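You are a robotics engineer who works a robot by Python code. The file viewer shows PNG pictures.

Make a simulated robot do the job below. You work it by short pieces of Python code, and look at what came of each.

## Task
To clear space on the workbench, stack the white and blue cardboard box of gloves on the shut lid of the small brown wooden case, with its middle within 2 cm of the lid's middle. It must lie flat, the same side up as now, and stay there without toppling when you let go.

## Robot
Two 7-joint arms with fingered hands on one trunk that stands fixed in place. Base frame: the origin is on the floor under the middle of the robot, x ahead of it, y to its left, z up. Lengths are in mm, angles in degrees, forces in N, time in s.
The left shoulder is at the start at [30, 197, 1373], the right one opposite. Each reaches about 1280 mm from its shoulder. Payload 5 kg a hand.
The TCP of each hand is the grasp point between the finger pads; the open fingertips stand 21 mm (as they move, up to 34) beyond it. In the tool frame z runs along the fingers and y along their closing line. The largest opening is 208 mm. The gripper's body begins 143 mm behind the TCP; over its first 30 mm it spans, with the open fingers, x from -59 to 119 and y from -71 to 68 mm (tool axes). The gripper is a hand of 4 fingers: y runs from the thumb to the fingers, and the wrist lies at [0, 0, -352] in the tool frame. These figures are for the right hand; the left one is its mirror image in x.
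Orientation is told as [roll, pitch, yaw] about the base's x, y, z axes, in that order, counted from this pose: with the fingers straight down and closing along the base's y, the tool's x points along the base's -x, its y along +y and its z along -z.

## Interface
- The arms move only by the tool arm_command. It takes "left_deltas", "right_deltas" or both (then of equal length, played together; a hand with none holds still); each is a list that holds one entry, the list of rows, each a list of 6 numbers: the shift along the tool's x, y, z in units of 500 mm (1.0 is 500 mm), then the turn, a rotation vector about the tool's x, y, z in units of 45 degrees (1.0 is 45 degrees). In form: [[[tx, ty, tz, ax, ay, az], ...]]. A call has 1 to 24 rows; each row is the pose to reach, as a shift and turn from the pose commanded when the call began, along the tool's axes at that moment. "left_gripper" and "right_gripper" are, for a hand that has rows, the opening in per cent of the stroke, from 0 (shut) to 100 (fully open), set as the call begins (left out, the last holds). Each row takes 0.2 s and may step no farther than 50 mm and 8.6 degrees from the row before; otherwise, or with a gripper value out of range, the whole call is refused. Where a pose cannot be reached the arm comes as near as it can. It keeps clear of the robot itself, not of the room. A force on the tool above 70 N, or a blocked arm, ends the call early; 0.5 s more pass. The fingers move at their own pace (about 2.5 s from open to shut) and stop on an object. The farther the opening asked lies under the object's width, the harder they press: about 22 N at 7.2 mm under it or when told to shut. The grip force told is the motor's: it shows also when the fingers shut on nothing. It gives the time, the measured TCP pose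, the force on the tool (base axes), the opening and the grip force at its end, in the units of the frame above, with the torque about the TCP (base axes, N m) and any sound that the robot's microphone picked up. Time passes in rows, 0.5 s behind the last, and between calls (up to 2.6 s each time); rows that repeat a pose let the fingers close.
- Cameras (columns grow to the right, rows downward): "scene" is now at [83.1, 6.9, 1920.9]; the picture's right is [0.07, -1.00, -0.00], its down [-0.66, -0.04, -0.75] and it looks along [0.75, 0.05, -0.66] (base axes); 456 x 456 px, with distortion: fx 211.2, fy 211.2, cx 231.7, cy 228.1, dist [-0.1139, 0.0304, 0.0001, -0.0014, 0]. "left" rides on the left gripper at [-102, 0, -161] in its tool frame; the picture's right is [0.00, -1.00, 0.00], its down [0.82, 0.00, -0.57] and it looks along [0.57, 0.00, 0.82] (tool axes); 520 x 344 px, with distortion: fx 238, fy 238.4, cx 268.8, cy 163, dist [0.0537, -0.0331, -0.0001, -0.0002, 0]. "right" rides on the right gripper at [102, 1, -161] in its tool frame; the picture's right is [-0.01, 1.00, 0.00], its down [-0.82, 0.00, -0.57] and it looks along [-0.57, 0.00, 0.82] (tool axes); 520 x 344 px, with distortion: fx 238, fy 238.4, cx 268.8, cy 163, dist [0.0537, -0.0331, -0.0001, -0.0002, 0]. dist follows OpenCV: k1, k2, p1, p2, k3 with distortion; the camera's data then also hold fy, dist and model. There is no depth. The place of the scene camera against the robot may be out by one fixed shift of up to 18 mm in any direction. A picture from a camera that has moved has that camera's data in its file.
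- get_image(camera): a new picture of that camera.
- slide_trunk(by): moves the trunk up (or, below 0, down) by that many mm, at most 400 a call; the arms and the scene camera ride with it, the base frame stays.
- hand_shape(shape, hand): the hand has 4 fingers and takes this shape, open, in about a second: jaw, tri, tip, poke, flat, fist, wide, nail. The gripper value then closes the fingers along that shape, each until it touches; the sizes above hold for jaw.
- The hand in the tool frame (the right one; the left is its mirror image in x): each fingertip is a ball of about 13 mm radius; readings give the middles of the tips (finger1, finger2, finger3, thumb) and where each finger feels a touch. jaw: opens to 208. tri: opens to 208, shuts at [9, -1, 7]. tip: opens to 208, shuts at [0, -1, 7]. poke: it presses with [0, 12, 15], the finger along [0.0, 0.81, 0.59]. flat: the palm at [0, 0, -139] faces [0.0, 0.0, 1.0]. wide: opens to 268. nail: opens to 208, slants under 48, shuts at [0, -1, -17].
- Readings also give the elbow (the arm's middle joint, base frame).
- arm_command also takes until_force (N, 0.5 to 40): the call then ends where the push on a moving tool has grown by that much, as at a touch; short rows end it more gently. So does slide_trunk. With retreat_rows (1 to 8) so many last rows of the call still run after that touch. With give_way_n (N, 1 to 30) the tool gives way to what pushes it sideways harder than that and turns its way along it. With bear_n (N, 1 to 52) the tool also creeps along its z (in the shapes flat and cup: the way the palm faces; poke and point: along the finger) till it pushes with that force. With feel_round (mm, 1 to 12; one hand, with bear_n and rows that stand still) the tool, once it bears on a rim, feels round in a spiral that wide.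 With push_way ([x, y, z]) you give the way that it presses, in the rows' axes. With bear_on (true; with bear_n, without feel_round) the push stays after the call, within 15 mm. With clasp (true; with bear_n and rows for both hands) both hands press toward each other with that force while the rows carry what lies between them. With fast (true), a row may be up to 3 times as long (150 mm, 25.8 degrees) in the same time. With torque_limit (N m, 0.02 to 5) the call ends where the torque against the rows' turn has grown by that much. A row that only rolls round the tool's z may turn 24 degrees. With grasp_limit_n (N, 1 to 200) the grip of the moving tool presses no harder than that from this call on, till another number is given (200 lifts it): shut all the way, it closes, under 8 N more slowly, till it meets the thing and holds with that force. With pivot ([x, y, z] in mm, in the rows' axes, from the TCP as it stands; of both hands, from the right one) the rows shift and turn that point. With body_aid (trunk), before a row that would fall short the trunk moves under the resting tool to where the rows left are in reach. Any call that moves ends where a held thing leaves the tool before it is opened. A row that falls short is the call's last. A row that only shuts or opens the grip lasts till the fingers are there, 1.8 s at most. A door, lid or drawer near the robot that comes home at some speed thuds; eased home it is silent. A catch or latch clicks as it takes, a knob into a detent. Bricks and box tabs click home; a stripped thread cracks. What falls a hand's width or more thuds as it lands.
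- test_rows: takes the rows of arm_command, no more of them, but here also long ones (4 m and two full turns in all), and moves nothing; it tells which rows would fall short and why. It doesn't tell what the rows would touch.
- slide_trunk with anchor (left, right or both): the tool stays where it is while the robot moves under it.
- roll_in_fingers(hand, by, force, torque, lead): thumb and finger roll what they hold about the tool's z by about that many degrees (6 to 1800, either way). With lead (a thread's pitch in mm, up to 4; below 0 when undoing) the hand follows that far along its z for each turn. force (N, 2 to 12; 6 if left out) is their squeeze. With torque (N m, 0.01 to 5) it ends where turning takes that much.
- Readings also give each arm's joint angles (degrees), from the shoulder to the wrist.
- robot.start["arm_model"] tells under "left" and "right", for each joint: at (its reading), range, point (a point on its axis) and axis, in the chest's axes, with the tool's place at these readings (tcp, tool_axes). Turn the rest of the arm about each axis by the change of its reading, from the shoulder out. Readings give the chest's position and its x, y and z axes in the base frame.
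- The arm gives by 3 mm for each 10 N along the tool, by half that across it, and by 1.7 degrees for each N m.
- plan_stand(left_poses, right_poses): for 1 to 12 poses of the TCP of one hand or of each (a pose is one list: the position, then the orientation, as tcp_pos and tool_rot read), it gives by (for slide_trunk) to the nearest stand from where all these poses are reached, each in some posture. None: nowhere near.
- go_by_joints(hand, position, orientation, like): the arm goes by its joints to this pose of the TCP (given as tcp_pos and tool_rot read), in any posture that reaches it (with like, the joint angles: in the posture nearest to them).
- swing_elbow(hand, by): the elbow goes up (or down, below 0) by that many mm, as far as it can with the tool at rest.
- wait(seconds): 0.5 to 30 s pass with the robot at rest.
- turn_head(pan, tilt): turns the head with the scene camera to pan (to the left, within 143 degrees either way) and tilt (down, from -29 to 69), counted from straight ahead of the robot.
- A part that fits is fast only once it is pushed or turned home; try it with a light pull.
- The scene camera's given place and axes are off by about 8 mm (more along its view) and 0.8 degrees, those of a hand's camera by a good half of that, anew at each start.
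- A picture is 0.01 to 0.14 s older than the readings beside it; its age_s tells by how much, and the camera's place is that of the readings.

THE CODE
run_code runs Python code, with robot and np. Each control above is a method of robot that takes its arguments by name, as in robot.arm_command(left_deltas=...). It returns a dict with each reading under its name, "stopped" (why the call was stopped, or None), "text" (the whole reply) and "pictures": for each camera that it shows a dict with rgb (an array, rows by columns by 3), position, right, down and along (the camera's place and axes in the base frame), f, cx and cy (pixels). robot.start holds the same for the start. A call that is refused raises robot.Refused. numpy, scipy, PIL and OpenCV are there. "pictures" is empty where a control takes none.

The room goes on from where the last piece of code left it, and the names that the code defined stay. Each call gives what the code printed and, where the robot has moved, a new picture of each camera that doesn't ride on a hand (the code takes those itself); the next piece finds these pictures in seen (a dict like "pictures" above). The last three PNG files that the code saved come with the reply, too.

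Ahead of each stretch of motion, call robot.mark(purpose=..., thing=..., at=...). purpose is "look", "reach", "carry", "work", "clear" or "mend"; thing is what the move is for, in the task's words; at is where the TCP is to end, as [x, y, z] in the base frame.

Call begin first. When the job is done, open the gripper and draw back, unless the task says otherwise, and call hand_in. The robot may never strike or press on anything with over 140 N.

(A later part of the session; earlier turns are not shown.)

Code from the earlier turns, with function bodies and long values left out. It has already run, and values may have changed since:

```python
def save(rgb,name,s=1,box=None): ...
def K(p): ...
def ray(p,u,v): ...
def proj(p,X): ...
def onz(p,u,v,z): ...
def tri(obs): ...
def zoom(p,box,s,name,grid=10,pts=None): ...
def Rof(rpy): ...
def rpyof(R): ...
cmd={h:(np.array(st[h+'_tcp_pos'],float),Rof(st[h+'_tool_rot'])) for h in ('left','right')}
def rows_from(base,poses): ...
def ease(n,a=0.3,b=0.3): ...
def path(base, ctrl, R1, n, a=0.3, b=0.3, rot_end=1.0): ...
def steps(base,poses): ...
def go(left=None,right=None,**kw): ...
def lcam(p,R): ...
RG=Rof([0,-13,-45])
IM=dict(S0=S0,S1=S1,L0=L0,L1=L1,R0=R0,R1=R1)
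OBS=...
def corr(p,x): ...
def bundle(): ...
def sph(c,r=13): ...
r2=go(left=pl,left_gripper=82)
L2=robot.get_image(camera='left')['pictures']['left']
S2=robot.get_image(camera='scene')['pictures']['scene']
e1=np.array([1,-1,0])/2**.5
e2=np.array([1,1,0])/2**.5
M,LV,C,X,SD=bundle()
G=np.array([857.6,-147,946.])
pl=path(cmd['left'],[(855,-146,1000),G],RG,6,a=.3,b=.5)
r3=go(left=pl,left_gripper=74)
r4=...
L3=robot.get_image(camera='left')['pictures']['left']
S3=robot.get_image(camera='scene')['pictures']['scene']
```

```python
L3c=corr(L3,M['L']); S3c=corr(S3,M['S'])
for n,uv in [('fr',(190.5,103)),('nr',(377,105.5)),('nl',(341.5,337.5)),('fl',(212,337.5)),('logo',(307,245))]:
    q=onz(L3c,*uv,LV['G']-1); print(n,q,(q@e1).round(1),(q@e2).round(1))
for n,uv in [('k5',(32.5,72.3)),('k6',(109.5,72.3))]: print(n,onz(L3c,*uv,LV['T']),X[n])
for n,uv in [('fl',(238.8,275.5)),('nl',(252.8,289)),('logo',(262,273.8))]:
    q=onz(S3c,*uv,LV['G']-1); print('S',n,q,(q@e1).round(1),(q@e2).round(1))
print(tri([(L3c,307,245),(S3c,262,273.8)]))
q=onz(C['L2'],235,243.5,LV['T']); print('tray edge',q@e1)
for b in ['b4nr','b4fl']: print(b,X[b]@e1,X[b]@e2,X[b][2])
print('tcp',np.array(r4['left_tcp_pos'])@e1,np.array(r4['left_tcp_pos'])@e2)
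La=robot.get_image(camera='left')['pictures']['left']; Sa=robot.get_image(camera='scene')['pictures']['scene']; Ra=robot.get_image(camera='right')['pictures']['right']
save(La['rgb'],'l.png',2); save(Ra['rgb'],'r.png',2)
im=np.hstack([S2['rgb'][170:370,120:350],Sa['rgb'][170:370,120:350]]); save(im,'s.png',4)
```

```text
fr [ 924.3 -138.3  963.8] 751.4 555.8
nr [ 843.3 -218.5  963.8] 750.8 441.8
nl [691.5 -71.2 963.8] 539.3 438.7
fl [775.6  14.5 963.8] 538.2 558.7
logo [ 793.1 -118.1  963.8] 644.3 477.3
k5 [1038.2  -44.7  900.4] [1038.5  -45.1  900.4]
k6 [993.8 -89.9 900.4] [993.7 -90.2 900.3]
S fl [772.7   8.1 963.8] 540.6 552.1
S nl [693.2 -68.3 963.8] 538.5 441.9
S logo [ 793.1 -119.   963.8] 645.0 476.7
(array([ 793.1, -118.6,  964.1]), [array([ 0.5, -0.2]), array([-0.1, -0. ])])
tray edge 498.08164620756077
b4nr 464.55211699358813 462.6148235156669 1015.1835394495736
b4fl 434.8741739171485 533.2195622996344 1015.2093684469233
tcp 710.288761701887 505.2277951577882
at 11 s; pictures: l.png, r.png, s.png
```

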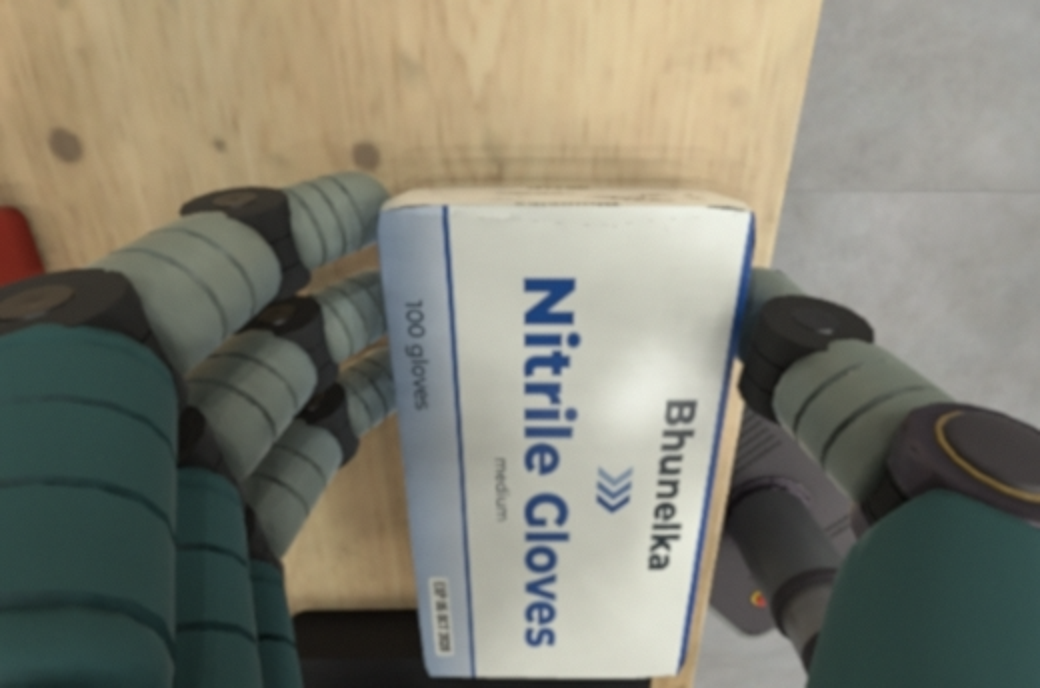

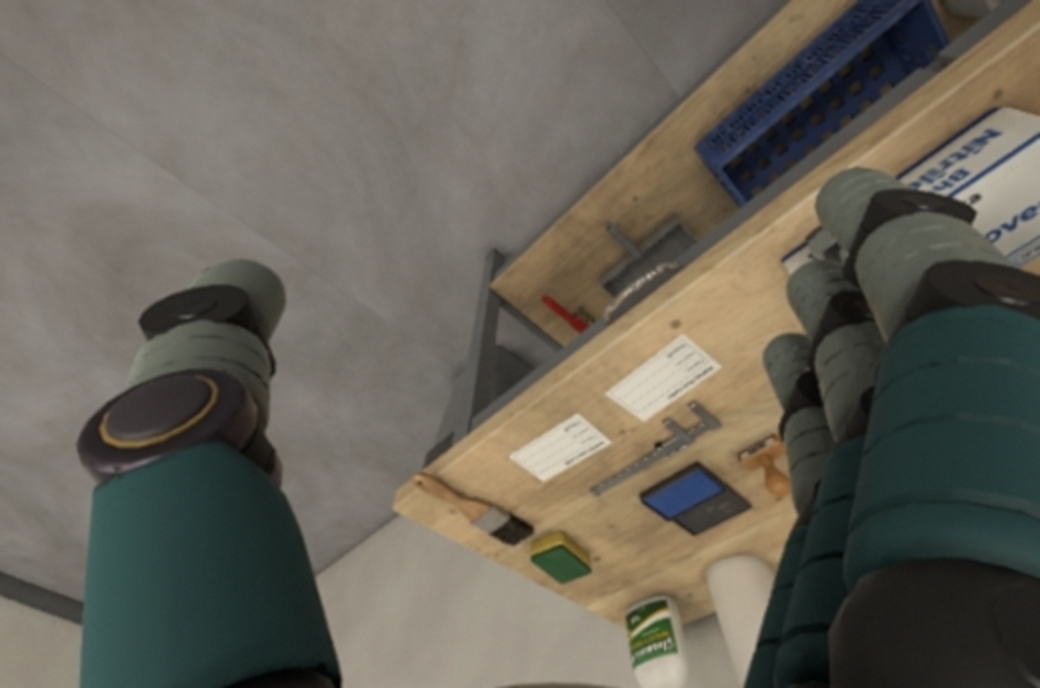

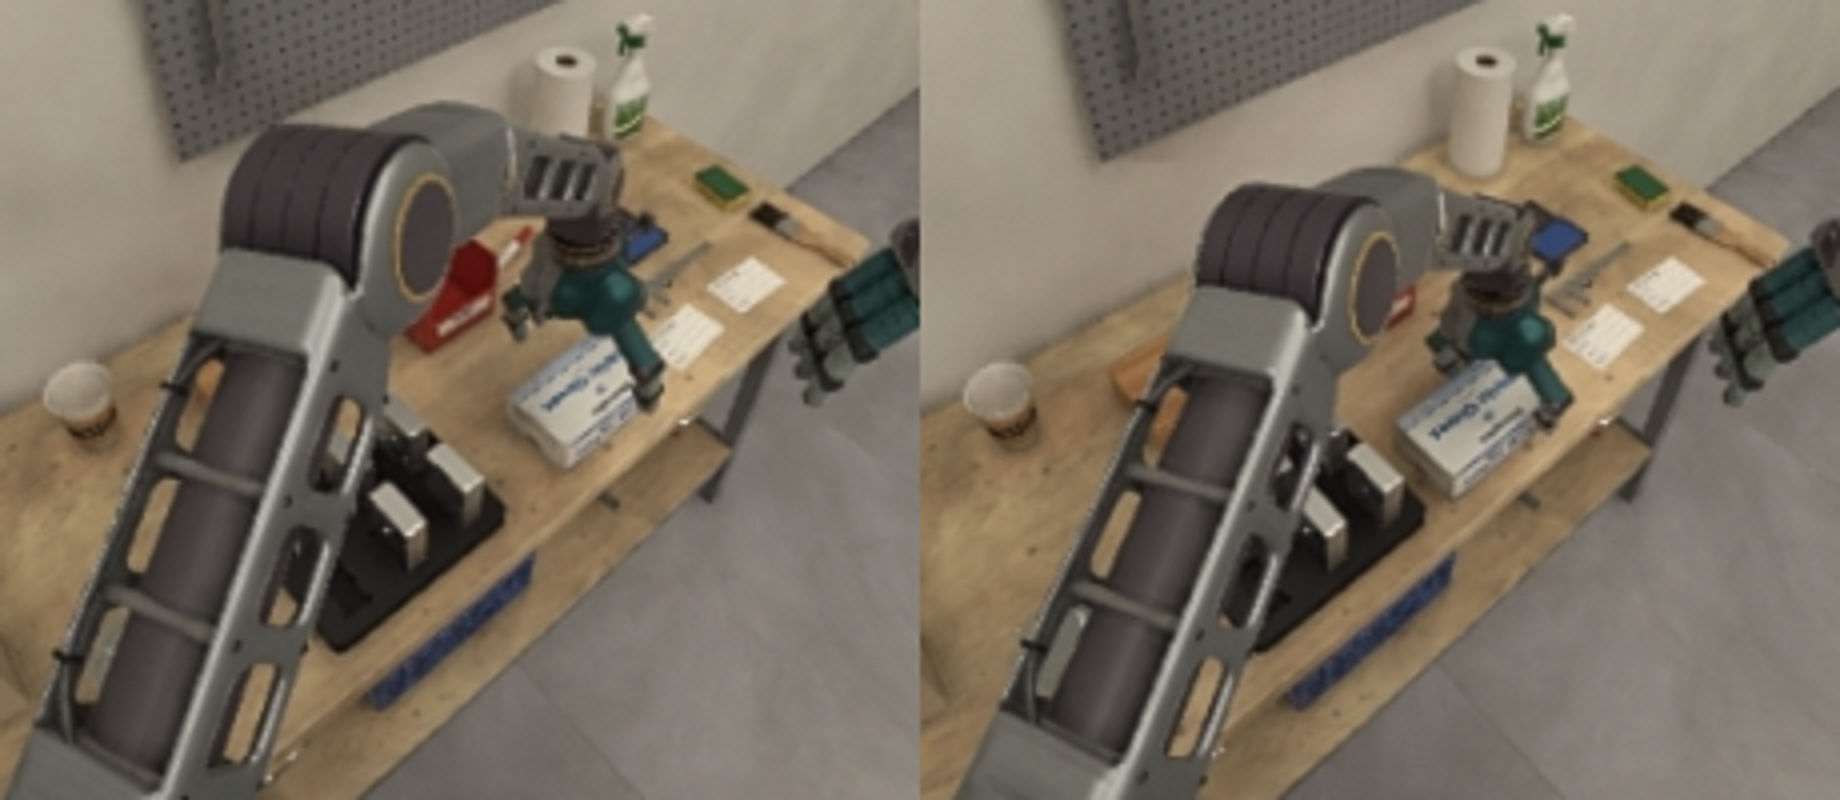

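```python
G=642.8*e1+498.5*e2+[0,0,946]
cmd['left']=(np.array(r4['left_tcp_pos']),Rof(r4['left_tool_rot']))
robot.mark(purpose='mend',thing='white and blue cardboard box of gloves',at=G.round().tolist())
pl=[cmd['left']]*2+path(cmd['left'],[G],RG,5,a=.45,b=.4)
r5=go(left=pl,left_gripper=72)
L4=robot.get_image(camera='left')['pictures']['left']
save(L4['rgb'],'l.png',2)
```

```text
clock: 14.3
left_tcp_pos: [807.1, -104.3, 947.0]
left_tool_rot: [-0.1, -12.7, -44.9]
left_wrist_force: [0.9, -0.4, -0.4]
left_ft_torque: [0.05, 0.01, 0.03]
left_grip_width: 150.7
left_grip_force: 0.1
left_shape: jaw
left_fingertips: [[-36.8, 87.4, 8.9], [0.1, 86.9, 8.7], [37.9, 87.7, 7.5], [0.1, -90.6, 5.9]]
left_joint angles: [-21.6, 63.9, -9.4, 80.1, -8.7, 31.0, 68.7]
left_elbow: [448.3, 107.9, 1586.8]
right_tcp_pos: [708.2, -479.5, 1196.0]
right_tool_rot: [0.2, 0.1, 0.0]
right_wrist_force: [-0.2, 0.8, 0.0]
right_ft_torque: [-0.03, 0.01, -0.02]
right_grip_width: 208.1
right_grip_force: 0.0
right_shape: jaw
right_fingertips: [[36.8, 115.3, 9.0], [0.3, 116.0, 9.1], [-37.6, 116.7, 8.8], [0.2, -118.9, 6.9]]
right_joint angles: [18.5, 29.9, 2.7, 82.2, -23.0, 63.9, -96.7]
right_elbow: [294.1, -410.6, 1713.7]
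left joints allow a turn about the tool's z of: [270.0, -150.0]
trunk travel left (down, up): [-225.0, 265.0]
chest position: [6.6, -2.5, 1370.3]
chest axes: [[1.0, 0.0001, -0.0046], [-0.0001, 1.0, 0.0019], [0.0046, -0.0019, 1.0]]
head pan, tilt: [3.8, 41.4]
at 14 s; pictures: scene, l.png
```

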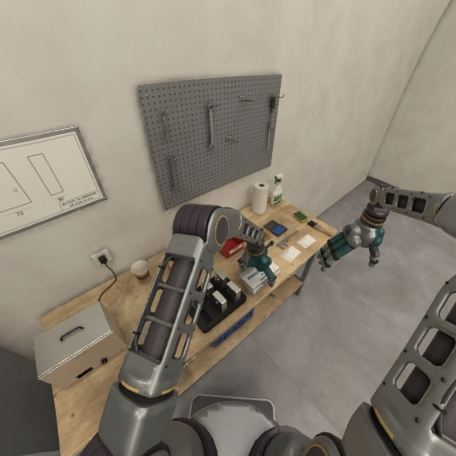

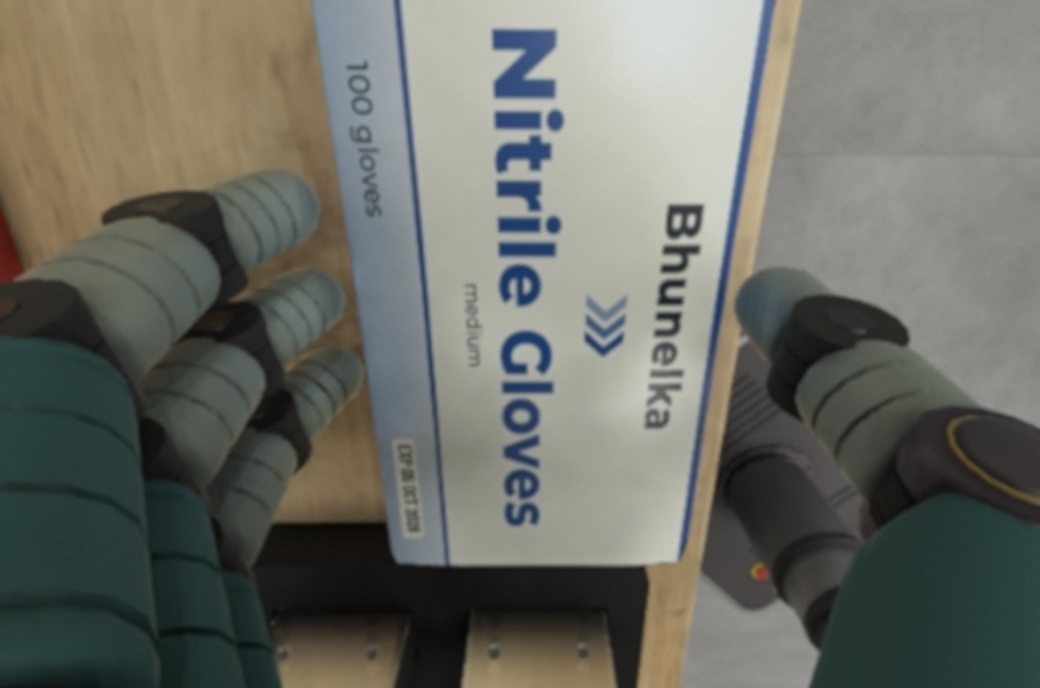

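```python
L4c=corr(L4,M['L'])
q=onz(L4c,302.5,163,LV['G']-1); print('logo',q@e1,q@e2)
robot.mark(purpose='reach',thing='white and blue cardboard box of gloves',at=G.round().tolist())
r6=go(left=[cmd['left']],left_gripper=0,grasp_limit_n=18)
L5=robot.get_image(camera='left')['pictures']['left']
save(L5['rgb'],'l.png',2)
```

```text
logo 646.4332323236131 475.8561757953333
clock: 16.4
left_tcp_pos: [807.0, -103.5, 946.7]
left_tool_rot: [-0.1, -12.7, -44.9]
left_wrist_force: [0.3, -0.9, 0.0]
left_mean force: [0.33, 0.12, -0.19]
left_ft_torque: [0.03, -0.08, 0.02]
left_grip_width: 116.4
left_grip_force: 18.2
left_shape: jaw
left_fingertips: [[-37.5, 70.9, 8.1], [0.0, 70.2, 8.6], [36.2, 71.3, 9.4], [0.6, -73.6, 5.3]]
left_touch: [[-37.4, 58.8, 7.5], [-0.4, 57.9, 9.2], [37.5, 59.2, 9.0], [0.0, -62.4, 5.6]]
left_joint angles: [-21.6, 63.9, -9.4, 80.2, -8.7, 31.0, 68.7]
left_elbow: [451.8, 105.0, 1589.8]
right_tcp_pos: [708.2, -479.5, 1196.0]
right_tool_rot: [0.2, 0.1, -0.1]
right_wrist_force: [0.1, 0.4, 0.7]
right_mean force: [-0.03, -0.17, -0.05]
right_ft_torque: [-0.01, -0.02, 0.03]
right_grip_width: 208.1
right_grip_force: 0.0
right_shape: jaw
right_fingertips: [[36.8, 115.3, 9.0], [0.3, 116.0, 9.1], [-37.6, 116.7, 8.8], [0.2, -118.9, 6.9]]
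right_joint angles: [18.5, 29.9, 2.7, 82.2, -23.0, 63.9, -96.7]
right_elbow: [294.1, -410.6, 1713.7]
left joints allow a turn about the tool's z of: [270.0, -150.0]
trunk travel left (down, up): [-225.0, 265.0]
chest position: [6.7, -2.5, 1370.3]
chest axes: [[1.0, 0.0, -0.0047], [0.0, 1.0, 0.0019], [0.0047, -0.0019, 1.0]]
head pan, tilt: [3.8, 41.4]
at 16 s; pictures: scene, l.png
```

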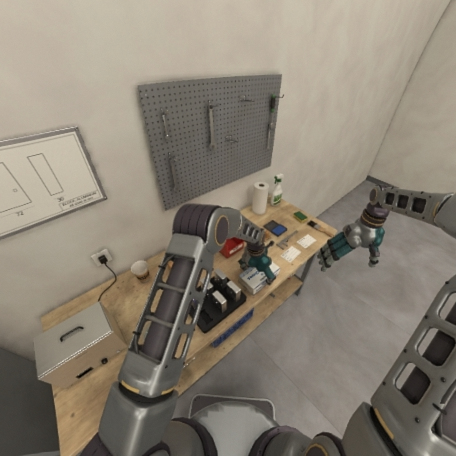

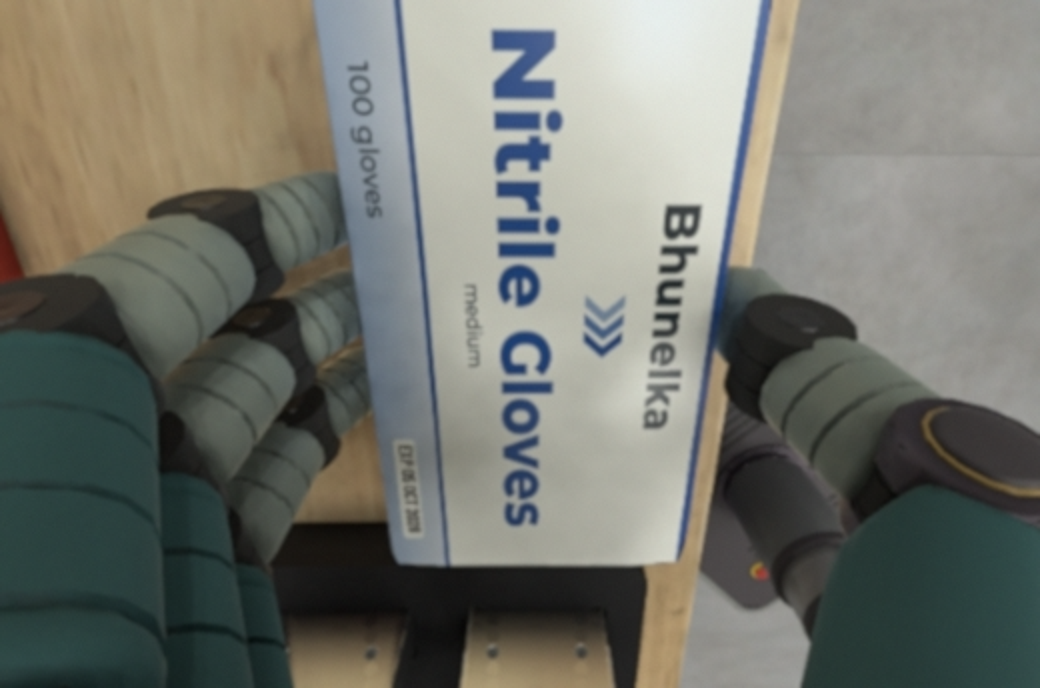

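```python
cmd['left']=(np.array(r6['left_tcp_pos']),Rof(r6['left_tool_rot']))
Rh=cmd['left'][1]
H=412*e1+758*e2+[0,0,1068]
p0=cmd['left'][0]
pl=path(cmd['left'],[p0+[0,0,170],p0+[4,40,185],H+[-8,-110,45],H],Rh,16,a=.3,b=.3); print(steps(cmd['left'],pl))
ok=True
for p,R in pl:
    a,b=p@e1,p@e2; over=(a-104<475 and b-62<650); overbin=(a+108>600 and b+100>730)
    print(round(a),round(b),round(p[2]-46),over,overbin)
    if (over or overbin) and p[2]-46<1040: ok=False
t=robot.test_rows(left_deltas=[rows_from(cmd['left'],pl)])['text']; print(t,ok)
print('bin',tri([(C['L2'],72,81),(C['S1'],243.5,235)]))
if ok and 'every row is in reach' in t:
    robot.mark(purpose='carry',thing='white and blue cardboard box of gloves',at=[855,320,1004])
    r7=go(left=pl)
    L6=robot.get_image(camera='left')['pictures']['left']
    S6=robot.get_image(camera='scene')['pictures']['scene']
    save(L6['rgb'],'l.png',2);save(S6['rgb'],'s.png',8,(130,200,250,310))
```

```text
(np.float64(39.676737663080445), np.float64(4.0494727241465915e-15))
644 497 907 False False
644 498 920 False False
643 498 944 False False
640 502 977 False False
632 511 1014 False False
615 530 1044 False False
591 558 1059 False False
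564 587 1064 True False
538 616 1063 True False
512 646 1059 True True
485 675 1053 True False
460 703 1045 True False
439 728 1036 False False
424 744 1029 False False
416 754 1024 False False
412 758 1022 False False
every row is in reach
left fingertips at the last pose, as now bent (base frame): [[903.0, 268.0, 1068.0], [878.0, 293.0, 1059.0], [852.0, 318.0, 1050.0], [776.0, 192.0, 1062.0]] True
bin (array([1029.3,  -24.4,  985.3]), [array([-52. ,   0.4]), array([2.8, 5. ])])
clock: 20.1
left_tcp_pos: [826.9, 245.3, 1066.9]
left_tool_rot: [0.1, -12.7, -44.7]
left_wrist_force: [-0.6, 0.3, -4.1]
left_ft_torque: [0.02, -0.02, 0.0]
left_grip_width: 114.3
left_grip_force: 18.1
left_shape: jaw
left_fingertips: [[-36.4, 69.4, 7.2], [0.1, 69.5, 9.0], [37.2, 68.8, 7.7], [0.6, -73.6, 5.3]]
left_touch: [[-37.3, 58.9, 7.8], [-0.3, 59.1, 9.5], [37.2, 58.3, 7.7], [0.5, -61.2, 6.2]]
left_joint angles: [3.1, 44.3, -5.2, 83.6, -9.0, 42.0, 43.3]
left_elbow: [394.9, 321.1, 1658.4]
right_tcp_pos: [708.1, -478.8, 1196.5]
right_tool_rot: [0.1, 0.1, 0.0]
right_wrist_force: [-0.6, 0.2, -1.1]
right_ft_torque: [-0.01, 0.01, -0.03]
right_grip_width: 208.1
right_grip_force: 0.1
right_shape: jaw
right_fingertips: [[36.8, 115.3, 9.0], [0.3, 116.0, 9.1], [-37.6, 116.7, 8.8], [0.2, -118.9, 6.9]]
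right_joint angles: [18.6, 29.9, 2.7, 82.1, -23.0, 63.8, -96.8]
right_elbow: [293.1, -414.5, 1711.7]
left joints allow a turn about the tool's z of: [250.0, -170.0]
trunk travel left (down, up): [-225.0, 265.0]
chest position: [6.6, -0.7, 1370.9]
chest axes: [[1.0, 0.0001, -0.0049], [-0.0001, 1.0, 0.0004], [0.0049, -0.0004, 1.0]]
head pan, tilt: [3.8, 41.4]
at 20 s; pictures: scene, l.png, s.png
```

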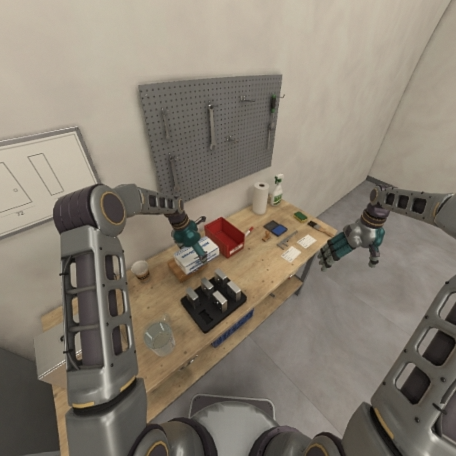

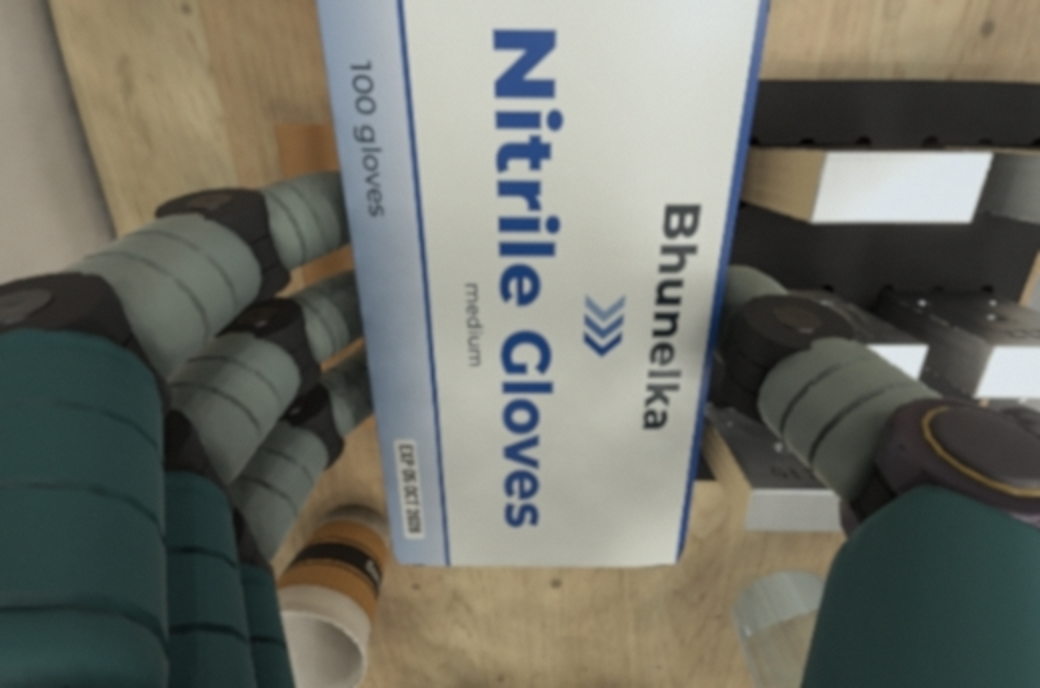

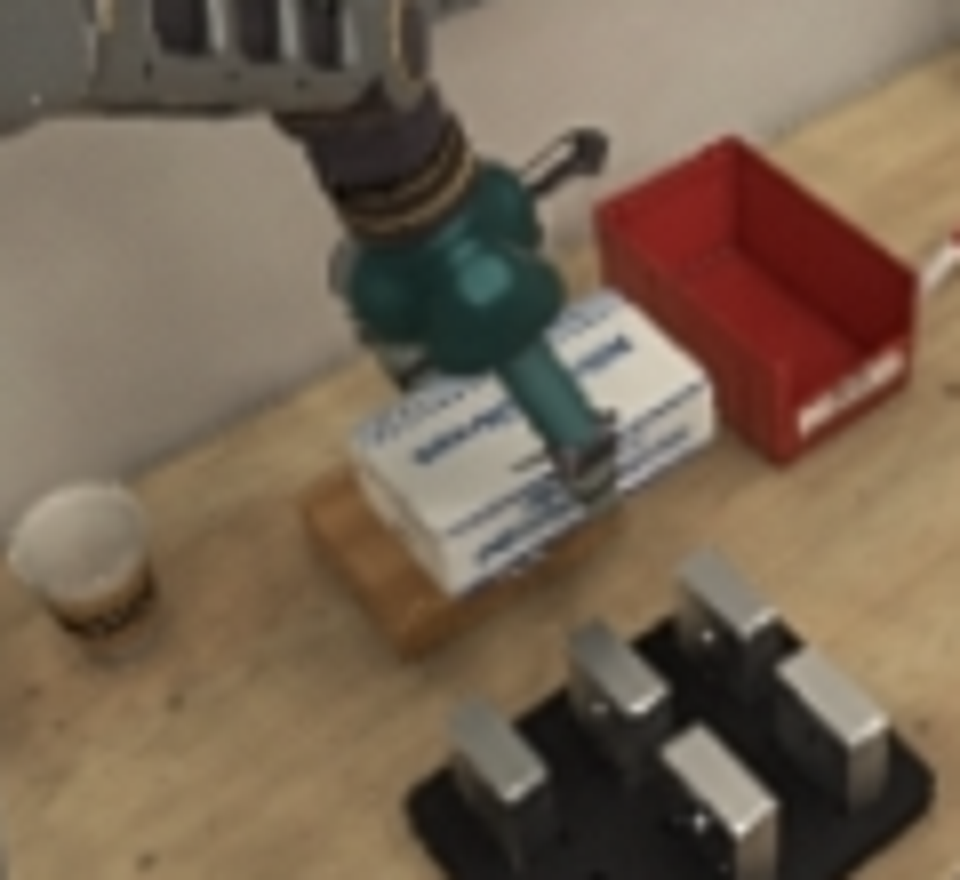

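```python
L6c=corr(L6,M['L']); S6c=corr(S6,M['S'])
cs=np.array([X[k] for k in ('cfr','cnr','cnl','cfl','cnlb')])
print(proj(L6c,cs),proj(S6c,cs))
zoom(L6,(110,40,200,160),8,'a.png',pts=proj(L6c,cs))
zoom(S6,(160,240,230,300),14,'b.png',pts=proj(S6c,cs))
print(onz(L6c,137.5,62,LV['C']),X['cfr'])
print(tri([(L6c,137.5,62),(C['L1'],64.8,32.8),(C['S0'],193.6,246.9)]))
```

```text
[[139.2  62.5]
 [270.1  64. ]
 [268.4 214.1]
 [172.6 215.7]
 [268.2 193.9]] [[193.7 246.8]
 [206.8 259.9]
 [178.9 277. ]
 [166.9 262.9]
 [180.3 282.9]]
[971.1 300.  957.6] [969.6 299.1 957.6]
(array([972.8, 301.4, 952.5]), [array([ 0.2, -0.2]), array([-0.2, -0. ]), array([-0., -0.])])
at 20 s; pictures: a.png, b.png
```

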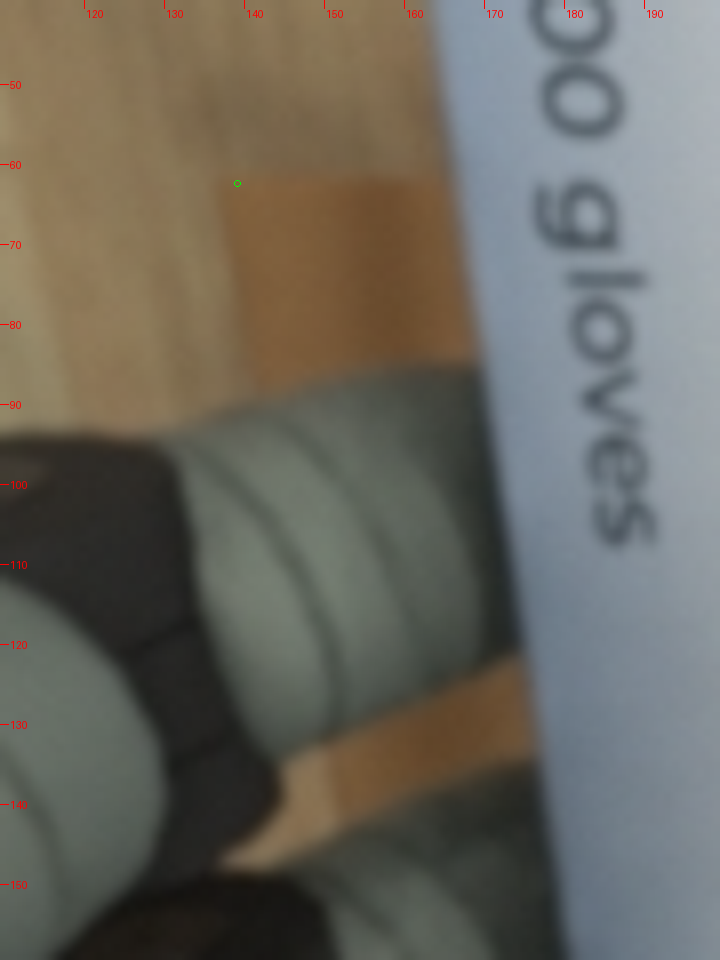

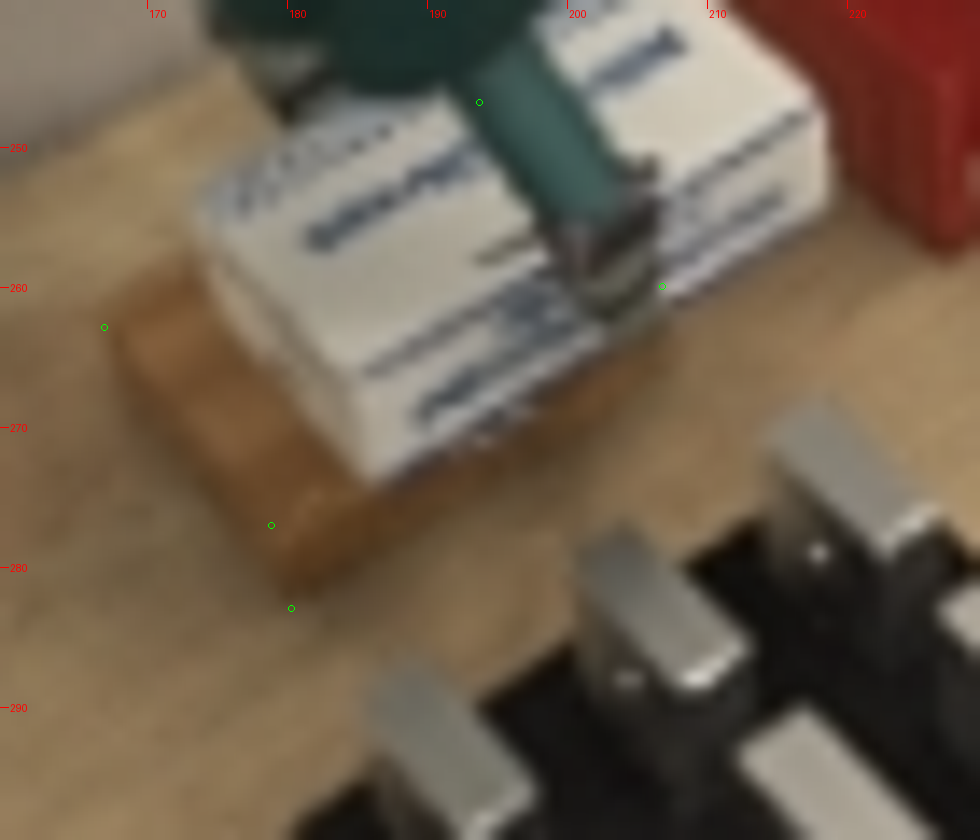

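```python
cmd['left']=(np.array(r7['left_tcp_pos']),Rof(r7['left_tool_rot']))
P=378.6*e1+832.3*e2+[0,0,1016]
pl=path(cmd['left'],[P+[-3,-8,45],P],Rh,6,a=.3,b=.5); print(steps(cmd['left'],pl))
robot.mark(purpose='carry',thing='white and blue cardboard box of gloves',at=[round(P[0]),round(P[1]),1002])
r8=go(left=pl)
if not r8['stopped']:
    cur=np.array(r8['left_tcp_pos']); cmd['left']=(cur,Rof(r8['left_tool_rot']))
    end=np.array([P[0],P[1],990.])
    pl=[(cur+(end-cur)*np.array([min(1,k/3),min(1,k/3),k/9]),cmd['left'][1]) for k in range(1,10)]
    r9=go(left=pl,until_force=4)
L7=robot.get_image(camera='left')['pictures']['left']
S7=robot.get_image(camera='scene')['pictures']['scene']
save(L7['rgb'],'l.png',2);zoom(S7,(155,230,225,295),14,'b.png')
```

```text
(np.float64(26.336856554469502), np.float64(0.07983305955335772))
clock: 21.9
left_tcp_pos: [857.8, 319.5, 1015.3]
left_tool_rot: [-0.3, -13.0, -45.2]
left_wrist_force: [0.0, 0.0, -4.2]
left_ft_torque: [0.03, 0.0, 0.0]
left_grip_width: 114.3
left_grip_force: 17.6
left_shape: jaw
left_fingertips: [[-36.4, 69.4, 7.2], [0.1, 69.5, 9.0], [37.2, 68.8, 7.7], [0.6, -73.6, 5.3]]
left_touch: [[-37.3, 59.0, 8.7], [0.6, 59.1, 9.4], [36.6, 59.1, 8.2], [0.1, -61.1, 6.2]]
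left_joint angles: [10.5, 50.6, -3.7, 74.1, -7.5, 44.2, 35.4]
left_elbow: [417.3, 360.5, 1602.5]
right_tcp_pos: [708.0, -478.6, 1196.6]
right_tool_rot: [0.1, 0.1, 0.0]
right_wrist_force: [-0.1, -0.4, -0.2]
right_ft_torque: [0.0, -0.04, 0.02]
right_grip_width: 208.1
right_grip_force: 0.0
right_shape: jaw
right_fingertips: [[36.8, 115.3, 9.0], [0.3, 116.0, 9.1], [-37.6, 116.7, 8.8], [0.2, -118.9, 6.9]]
right_joint angles: [18.6, 29.9, 2.7, 82.2, -23.0, 63.8, -96.8]
right_elbow: [293.1, -414.5, 1711.7]
left joints allow a turn about the tool's z of: [240.0, -170.0]
trunk travel left (down, up): [-225.0, 265.0]
chest position: [6.6, -0.5, 1371.0]
chest axes: [[1.0, 0.0001, -0.0049], [-0.0001, 1.0, 0.0003], [0.0049, -0.0003, 1.0]]
head pan, tilt: [3.8, 41.4]
clock: 23.8
left_tcp_pos: [855.5, 322.9, 1004.2]
left_tool_rot: [-0.1, -13.1, -45.3]
left_wrist_force: [0.1, -0.2, -2.8]
left_ft_torque: [0.08, -0.11, -0.05]
left_grip_width: 114.2
left_grip_force: 18.2
left_shape: jaw
left_fingertips: [[-36.4, 69.4, 7.2], [0.1, 69.5, 9.0], [37.2, 68.8, 7.7], [0.6, -73.6, 5.3]]
left_touch: [[-36.4, 58.9, 8.8], [-0.3, 58.9, 9.0], [36.7, 59.3, 7.8], [0.4, -61.2, 6.3]]
left_joint angles: [11.0, 51.3, -3.8, 74.4, -7.4, 43.0, 35.0]
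left_elbow: [422.2, 362.5, 1595.1]
right_tcp_pos: [708.0, -478.7, 1196.5]
right_tool_rot: [0.1, 0.1, 0.0]
right_wrist_force: [-0.2, 0.0, 0.2]
right_ft_torque: [-0.02, -0.01, -0.01]
right_grip_width: 208.1
right_grip_force: 0.0
right_shape: jaw
right_fingertips: [[36.8, 115.3, 9.0], [0.3, 116.0, 9.1], [-37.6, 116.7, 8.8], [0.2, -118.9, 6.9]]
right_joint angles: [18.6, 29.9, 2.7, 82.1, -23.0, 63.9, -96.8]
right_elbow: [293.1, -414.5, 1711.7]
left joints allow a turn about the tool's z of: [240.0, -170.0]
trunk travel left (down, up): [-225.0, 265.0]
chest position: [6.5, -0.5, 1370.9]
chest axes: [[1.0, 0.0, -0.0048], [0.0, 1.0, 0.0003], [0.0048, -0.0003, 1.0]]
head pan, tilt: [3.8, 41.4]
stopped in row 7 (left hand): the force on the tool changed by as much as was asked; the commanded pose now lies on the row's line, as far along as the tool got
at 24 s; pictures: scene, l.png, b.png
```

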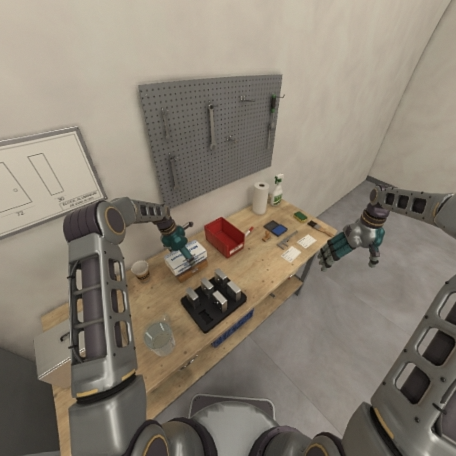

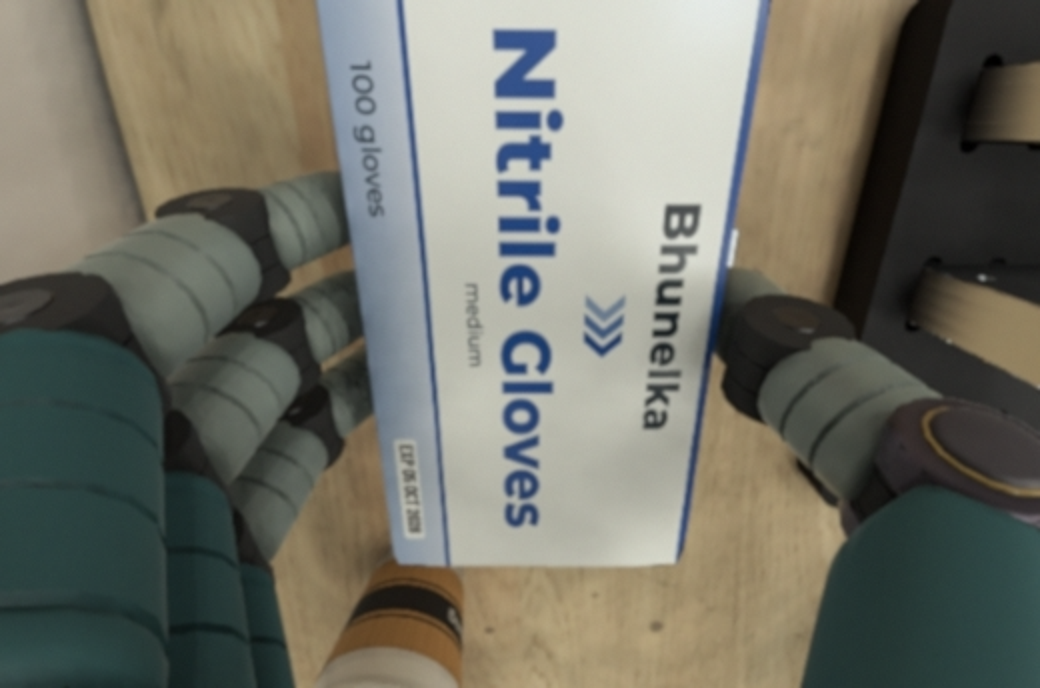

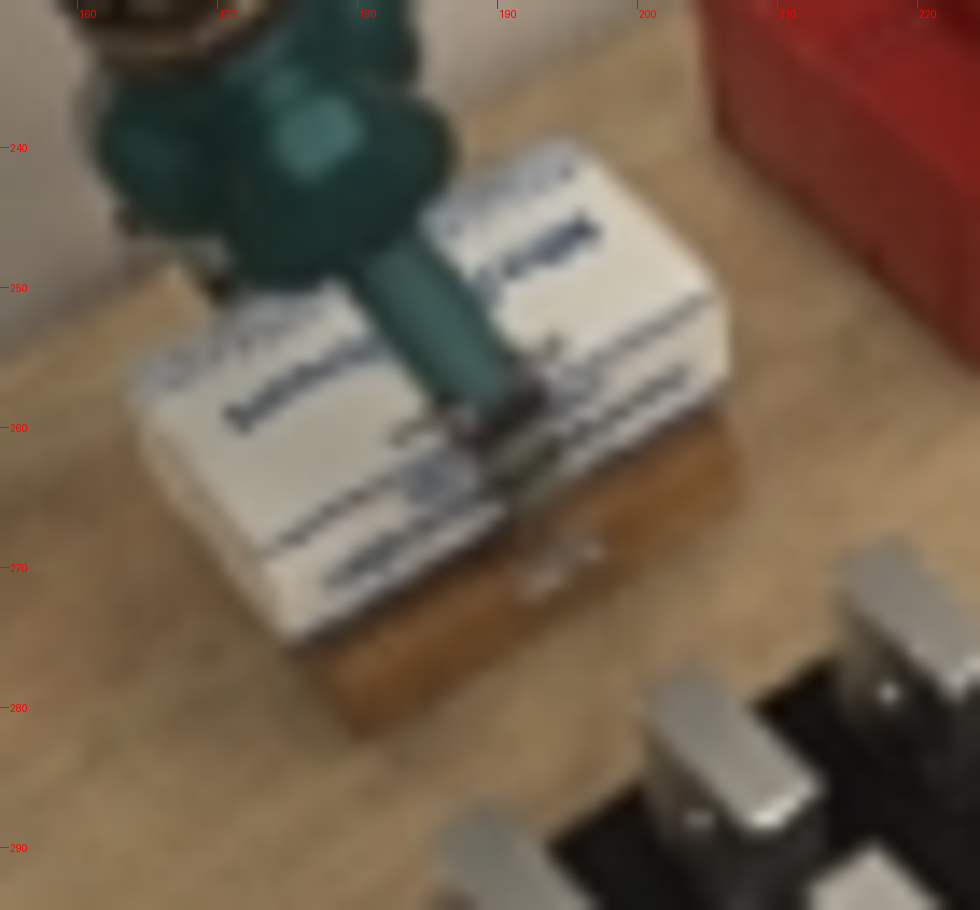

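```python
L7c=corr(L7,M['L']); S7c=corr(S7,M['S'])
zt=LV['C']+LV['G']-LV['T']
for n,uv in [('fl',(198,282)),('nl',(341,281)),('logo',(302,163))]:
    q=onz(L7c,*uv,zt-1); print(n,(q@e1).round(1),(q@e2).round(1))
lid=(X['cfr']+X['cnl'])/2; print('lid',lid@e1,lid@e2)
print('latch',tri([(L7c,368.5,114.5),(C['L1'],196.8,95)]))
sc=[onz(S7c,*uv,zt) for uv in [(194.5,239),(205.8,250),(173.3,268.8),(163.2,256.5)]]
print([( (q@e1).round(),(q@e2).round()) for q in sc], np.mean(sc,0)@e1,np.mean(sc,0)@e2)
```

```text
fl 274.8 893.6
nl 275.5 775.8
logo 380.0 812.9
lid 380.00966694447885 828.6714322498301
latch (array([808.7, 244.1, 950.7]), [array([ 0. , -0.1]), array([-0. ,  0.1])])
[(np.float64(485.0), np.float64(893.0)), (np.float64(485.0), np.float64(777.0)), (np.float64(275.0), np.float64(779.0)), (np.float64(274.0), np.float64(890.0))] 379.673120650809 834.4714362399512
at 24 s; pictures: none, as the robot has not moved
```

```python
cmd['left']=(np.array(r9['left_tcp_pos']),Rof(r9['left_tool_rot']))
p0=cmd['left'][0]; E=np.array([735,205,1165.])
pl=[cmd['left']]*3+path(cmd['left'],[p0+[-8,8,130],p0+[-25,0,165],E],cmd['left'][1],10,a=.3,b=.35)
for p,R in pl: print((p@e1).round(),(p@e2).round(),p[2].round())
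robot.mark(purpose='clear',thing='white and blue cardboard box of gloves',at=E.tolist())
r10=go(left=pl,left_gripper=100)
L8=robot.get_image(camera='left')['pictures']['left']
S8=robot.get_image(camera='scene')['pictures']['scene']
save(L8['rgb'],'l.png',2);save(S8['rgb'],'s.png',5,(120,170,350,370))
```

```text
377.0 833.0 1004.0
377.0 833.0 1004.0
377.0 833.0 1004.0
376.0 833.0 1012.0
374.0 833.0 1035.0
371.0 830.0 1071.0
367.0 821.0 1110.0
365.0 798.0 1142.0
366.0 762.0 1158.0
369.0 723.0 1164.0
372.0 691.0 1165.0
374.0 672.0 1165.0
375.0 665.0 1165.0
clock: 28.4
left_tcp_pos: [735.0, 203.2, 1164.2]
left_tool_rot: [0.0, -13.0, -45.3]
left_wrist_force: [0.0, -0.3, 0.7]
left_ft_torque: [0.04, -0.01, -0.01]
left_grip_width: 206.7
left_grip_force: 0.1
left_shape: jaw
left_fingertips: [[-36.9, 116.7, 8.6], [-0.1, 117.4, 8.0], [36.7, 117.5, 8.7], [-1.0, -119.7, 4.8]]
left_joint angles: [-4.1, 29.5, -6.9, 99.5, -10.4, 41.8, 48.7]
left_elbow: [301.8, 322.2, 1748.6]
right_tcp_pos: [708.1, -480.6, 1195.5]
right_tool_rot: [0.2, 0.2, -0.1]
right_wrist_force: [0.2, 0.3, -0.7]
right_ft_torque: [0.01, 0.02, -0.02]
right_grip_width: 208.1
right_grip_force: 0.2
right_shape: jaw
right_fingertips: [[36.8, 115.3, 9.0], [0.3, 116.0, 9.1], [-37.6, 116.7, 8.8], [0.2, -118.9, 6.9]]
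right_joint angles: [18.6, 30.1, 2.7, 82.0, -23.0, 63.9, -96.8]
right_elbow: [294.4, -412.2, 1712.5]
left joints allow a turn about the tool's z of: [250.0, -180.0]
trunk travel left (down, up): [-225.0, 265.0]
chest position: [5.9, -1.1, 1371.2]
chest axes: [[1.0, 0.0001, -0.0043], [-0.0001, 1.0, 0.0008], [0.0043, -0.0008, 1.0]]
head pan, tilt: [3.8, 41.4]
at 28 s; pictures: scene, l.png, s.png
```

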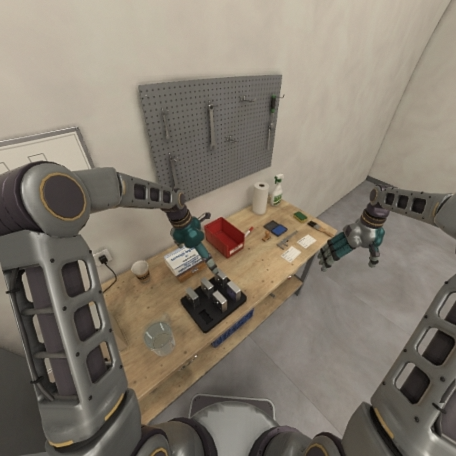

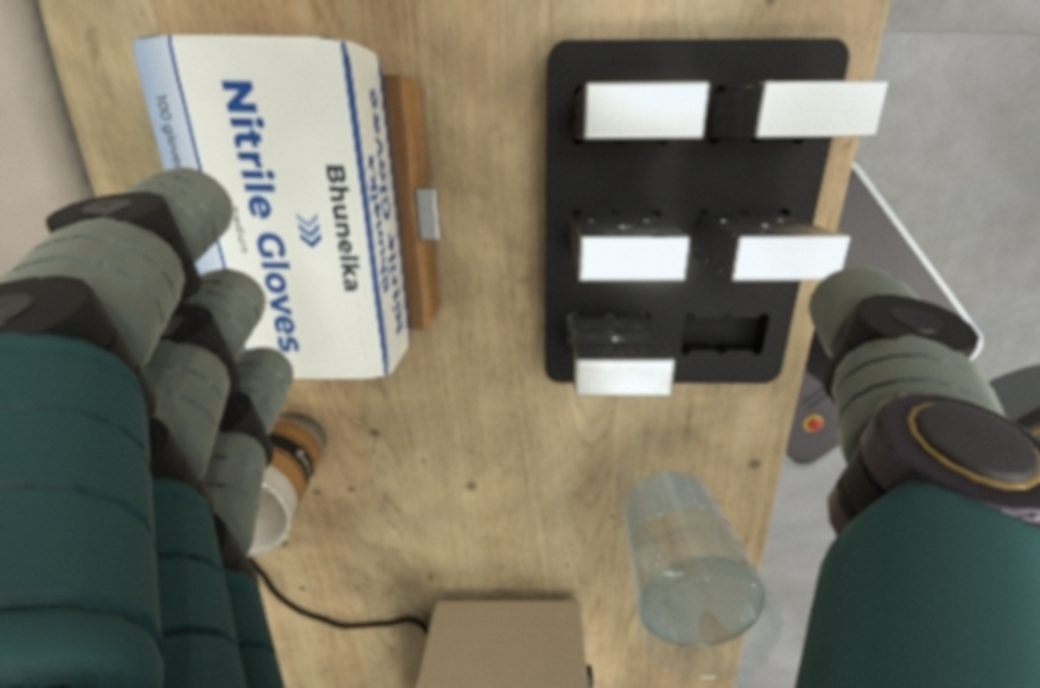

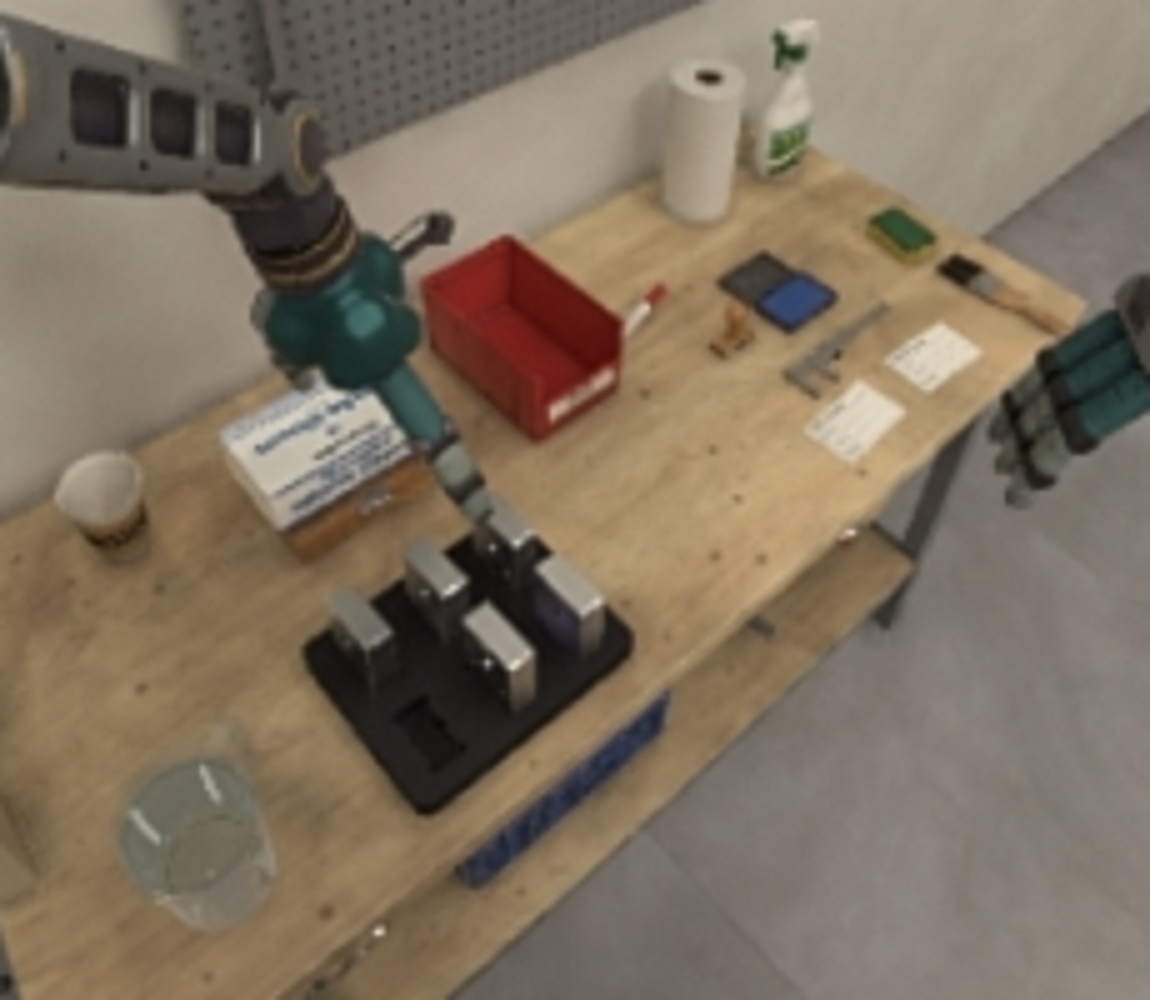

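```python
L8c=corr(L8,M['L'])
fr=onz(L8c,67.5,19,zt-1); nl=onz(L8c,193.5,187,zt-1); nr=onz(L8c,173,20.5,zt-1)
cnr=onz(L8c,199,38,LV['C']); cnl=onz(L8c,211.5,164,LV['C'])
for n,q in dict(fr=fr,nl=nl,nr=nr,cnr=cnr,cnl=cnl,cnr0=X['cnr'],cnl0=X['cnl']).items(): print(n,(q@e1).round(1),(q@e2).round(1))
b=(fr+nl)/2; print('box middle',b,'lid middle',lid,'off',np.hypot(*(b-lid)[:2]).round(1))
```

```text
fr 485.5 888.7
nl 275.6 774.3
nr 484.3 771.6
cnr 473.4 761.1
cnl 285.9 761.6
cnr0 474.3 759.4
cnl0 285.9 760.3
box middle [ 857.   318.8 1021.1] lid middle [854.7 317.3 957.6] off 2.9
at 28 s; pictures: none, as the robot has not moved
```

Request:
hand_in()

```text
Handed in.
```

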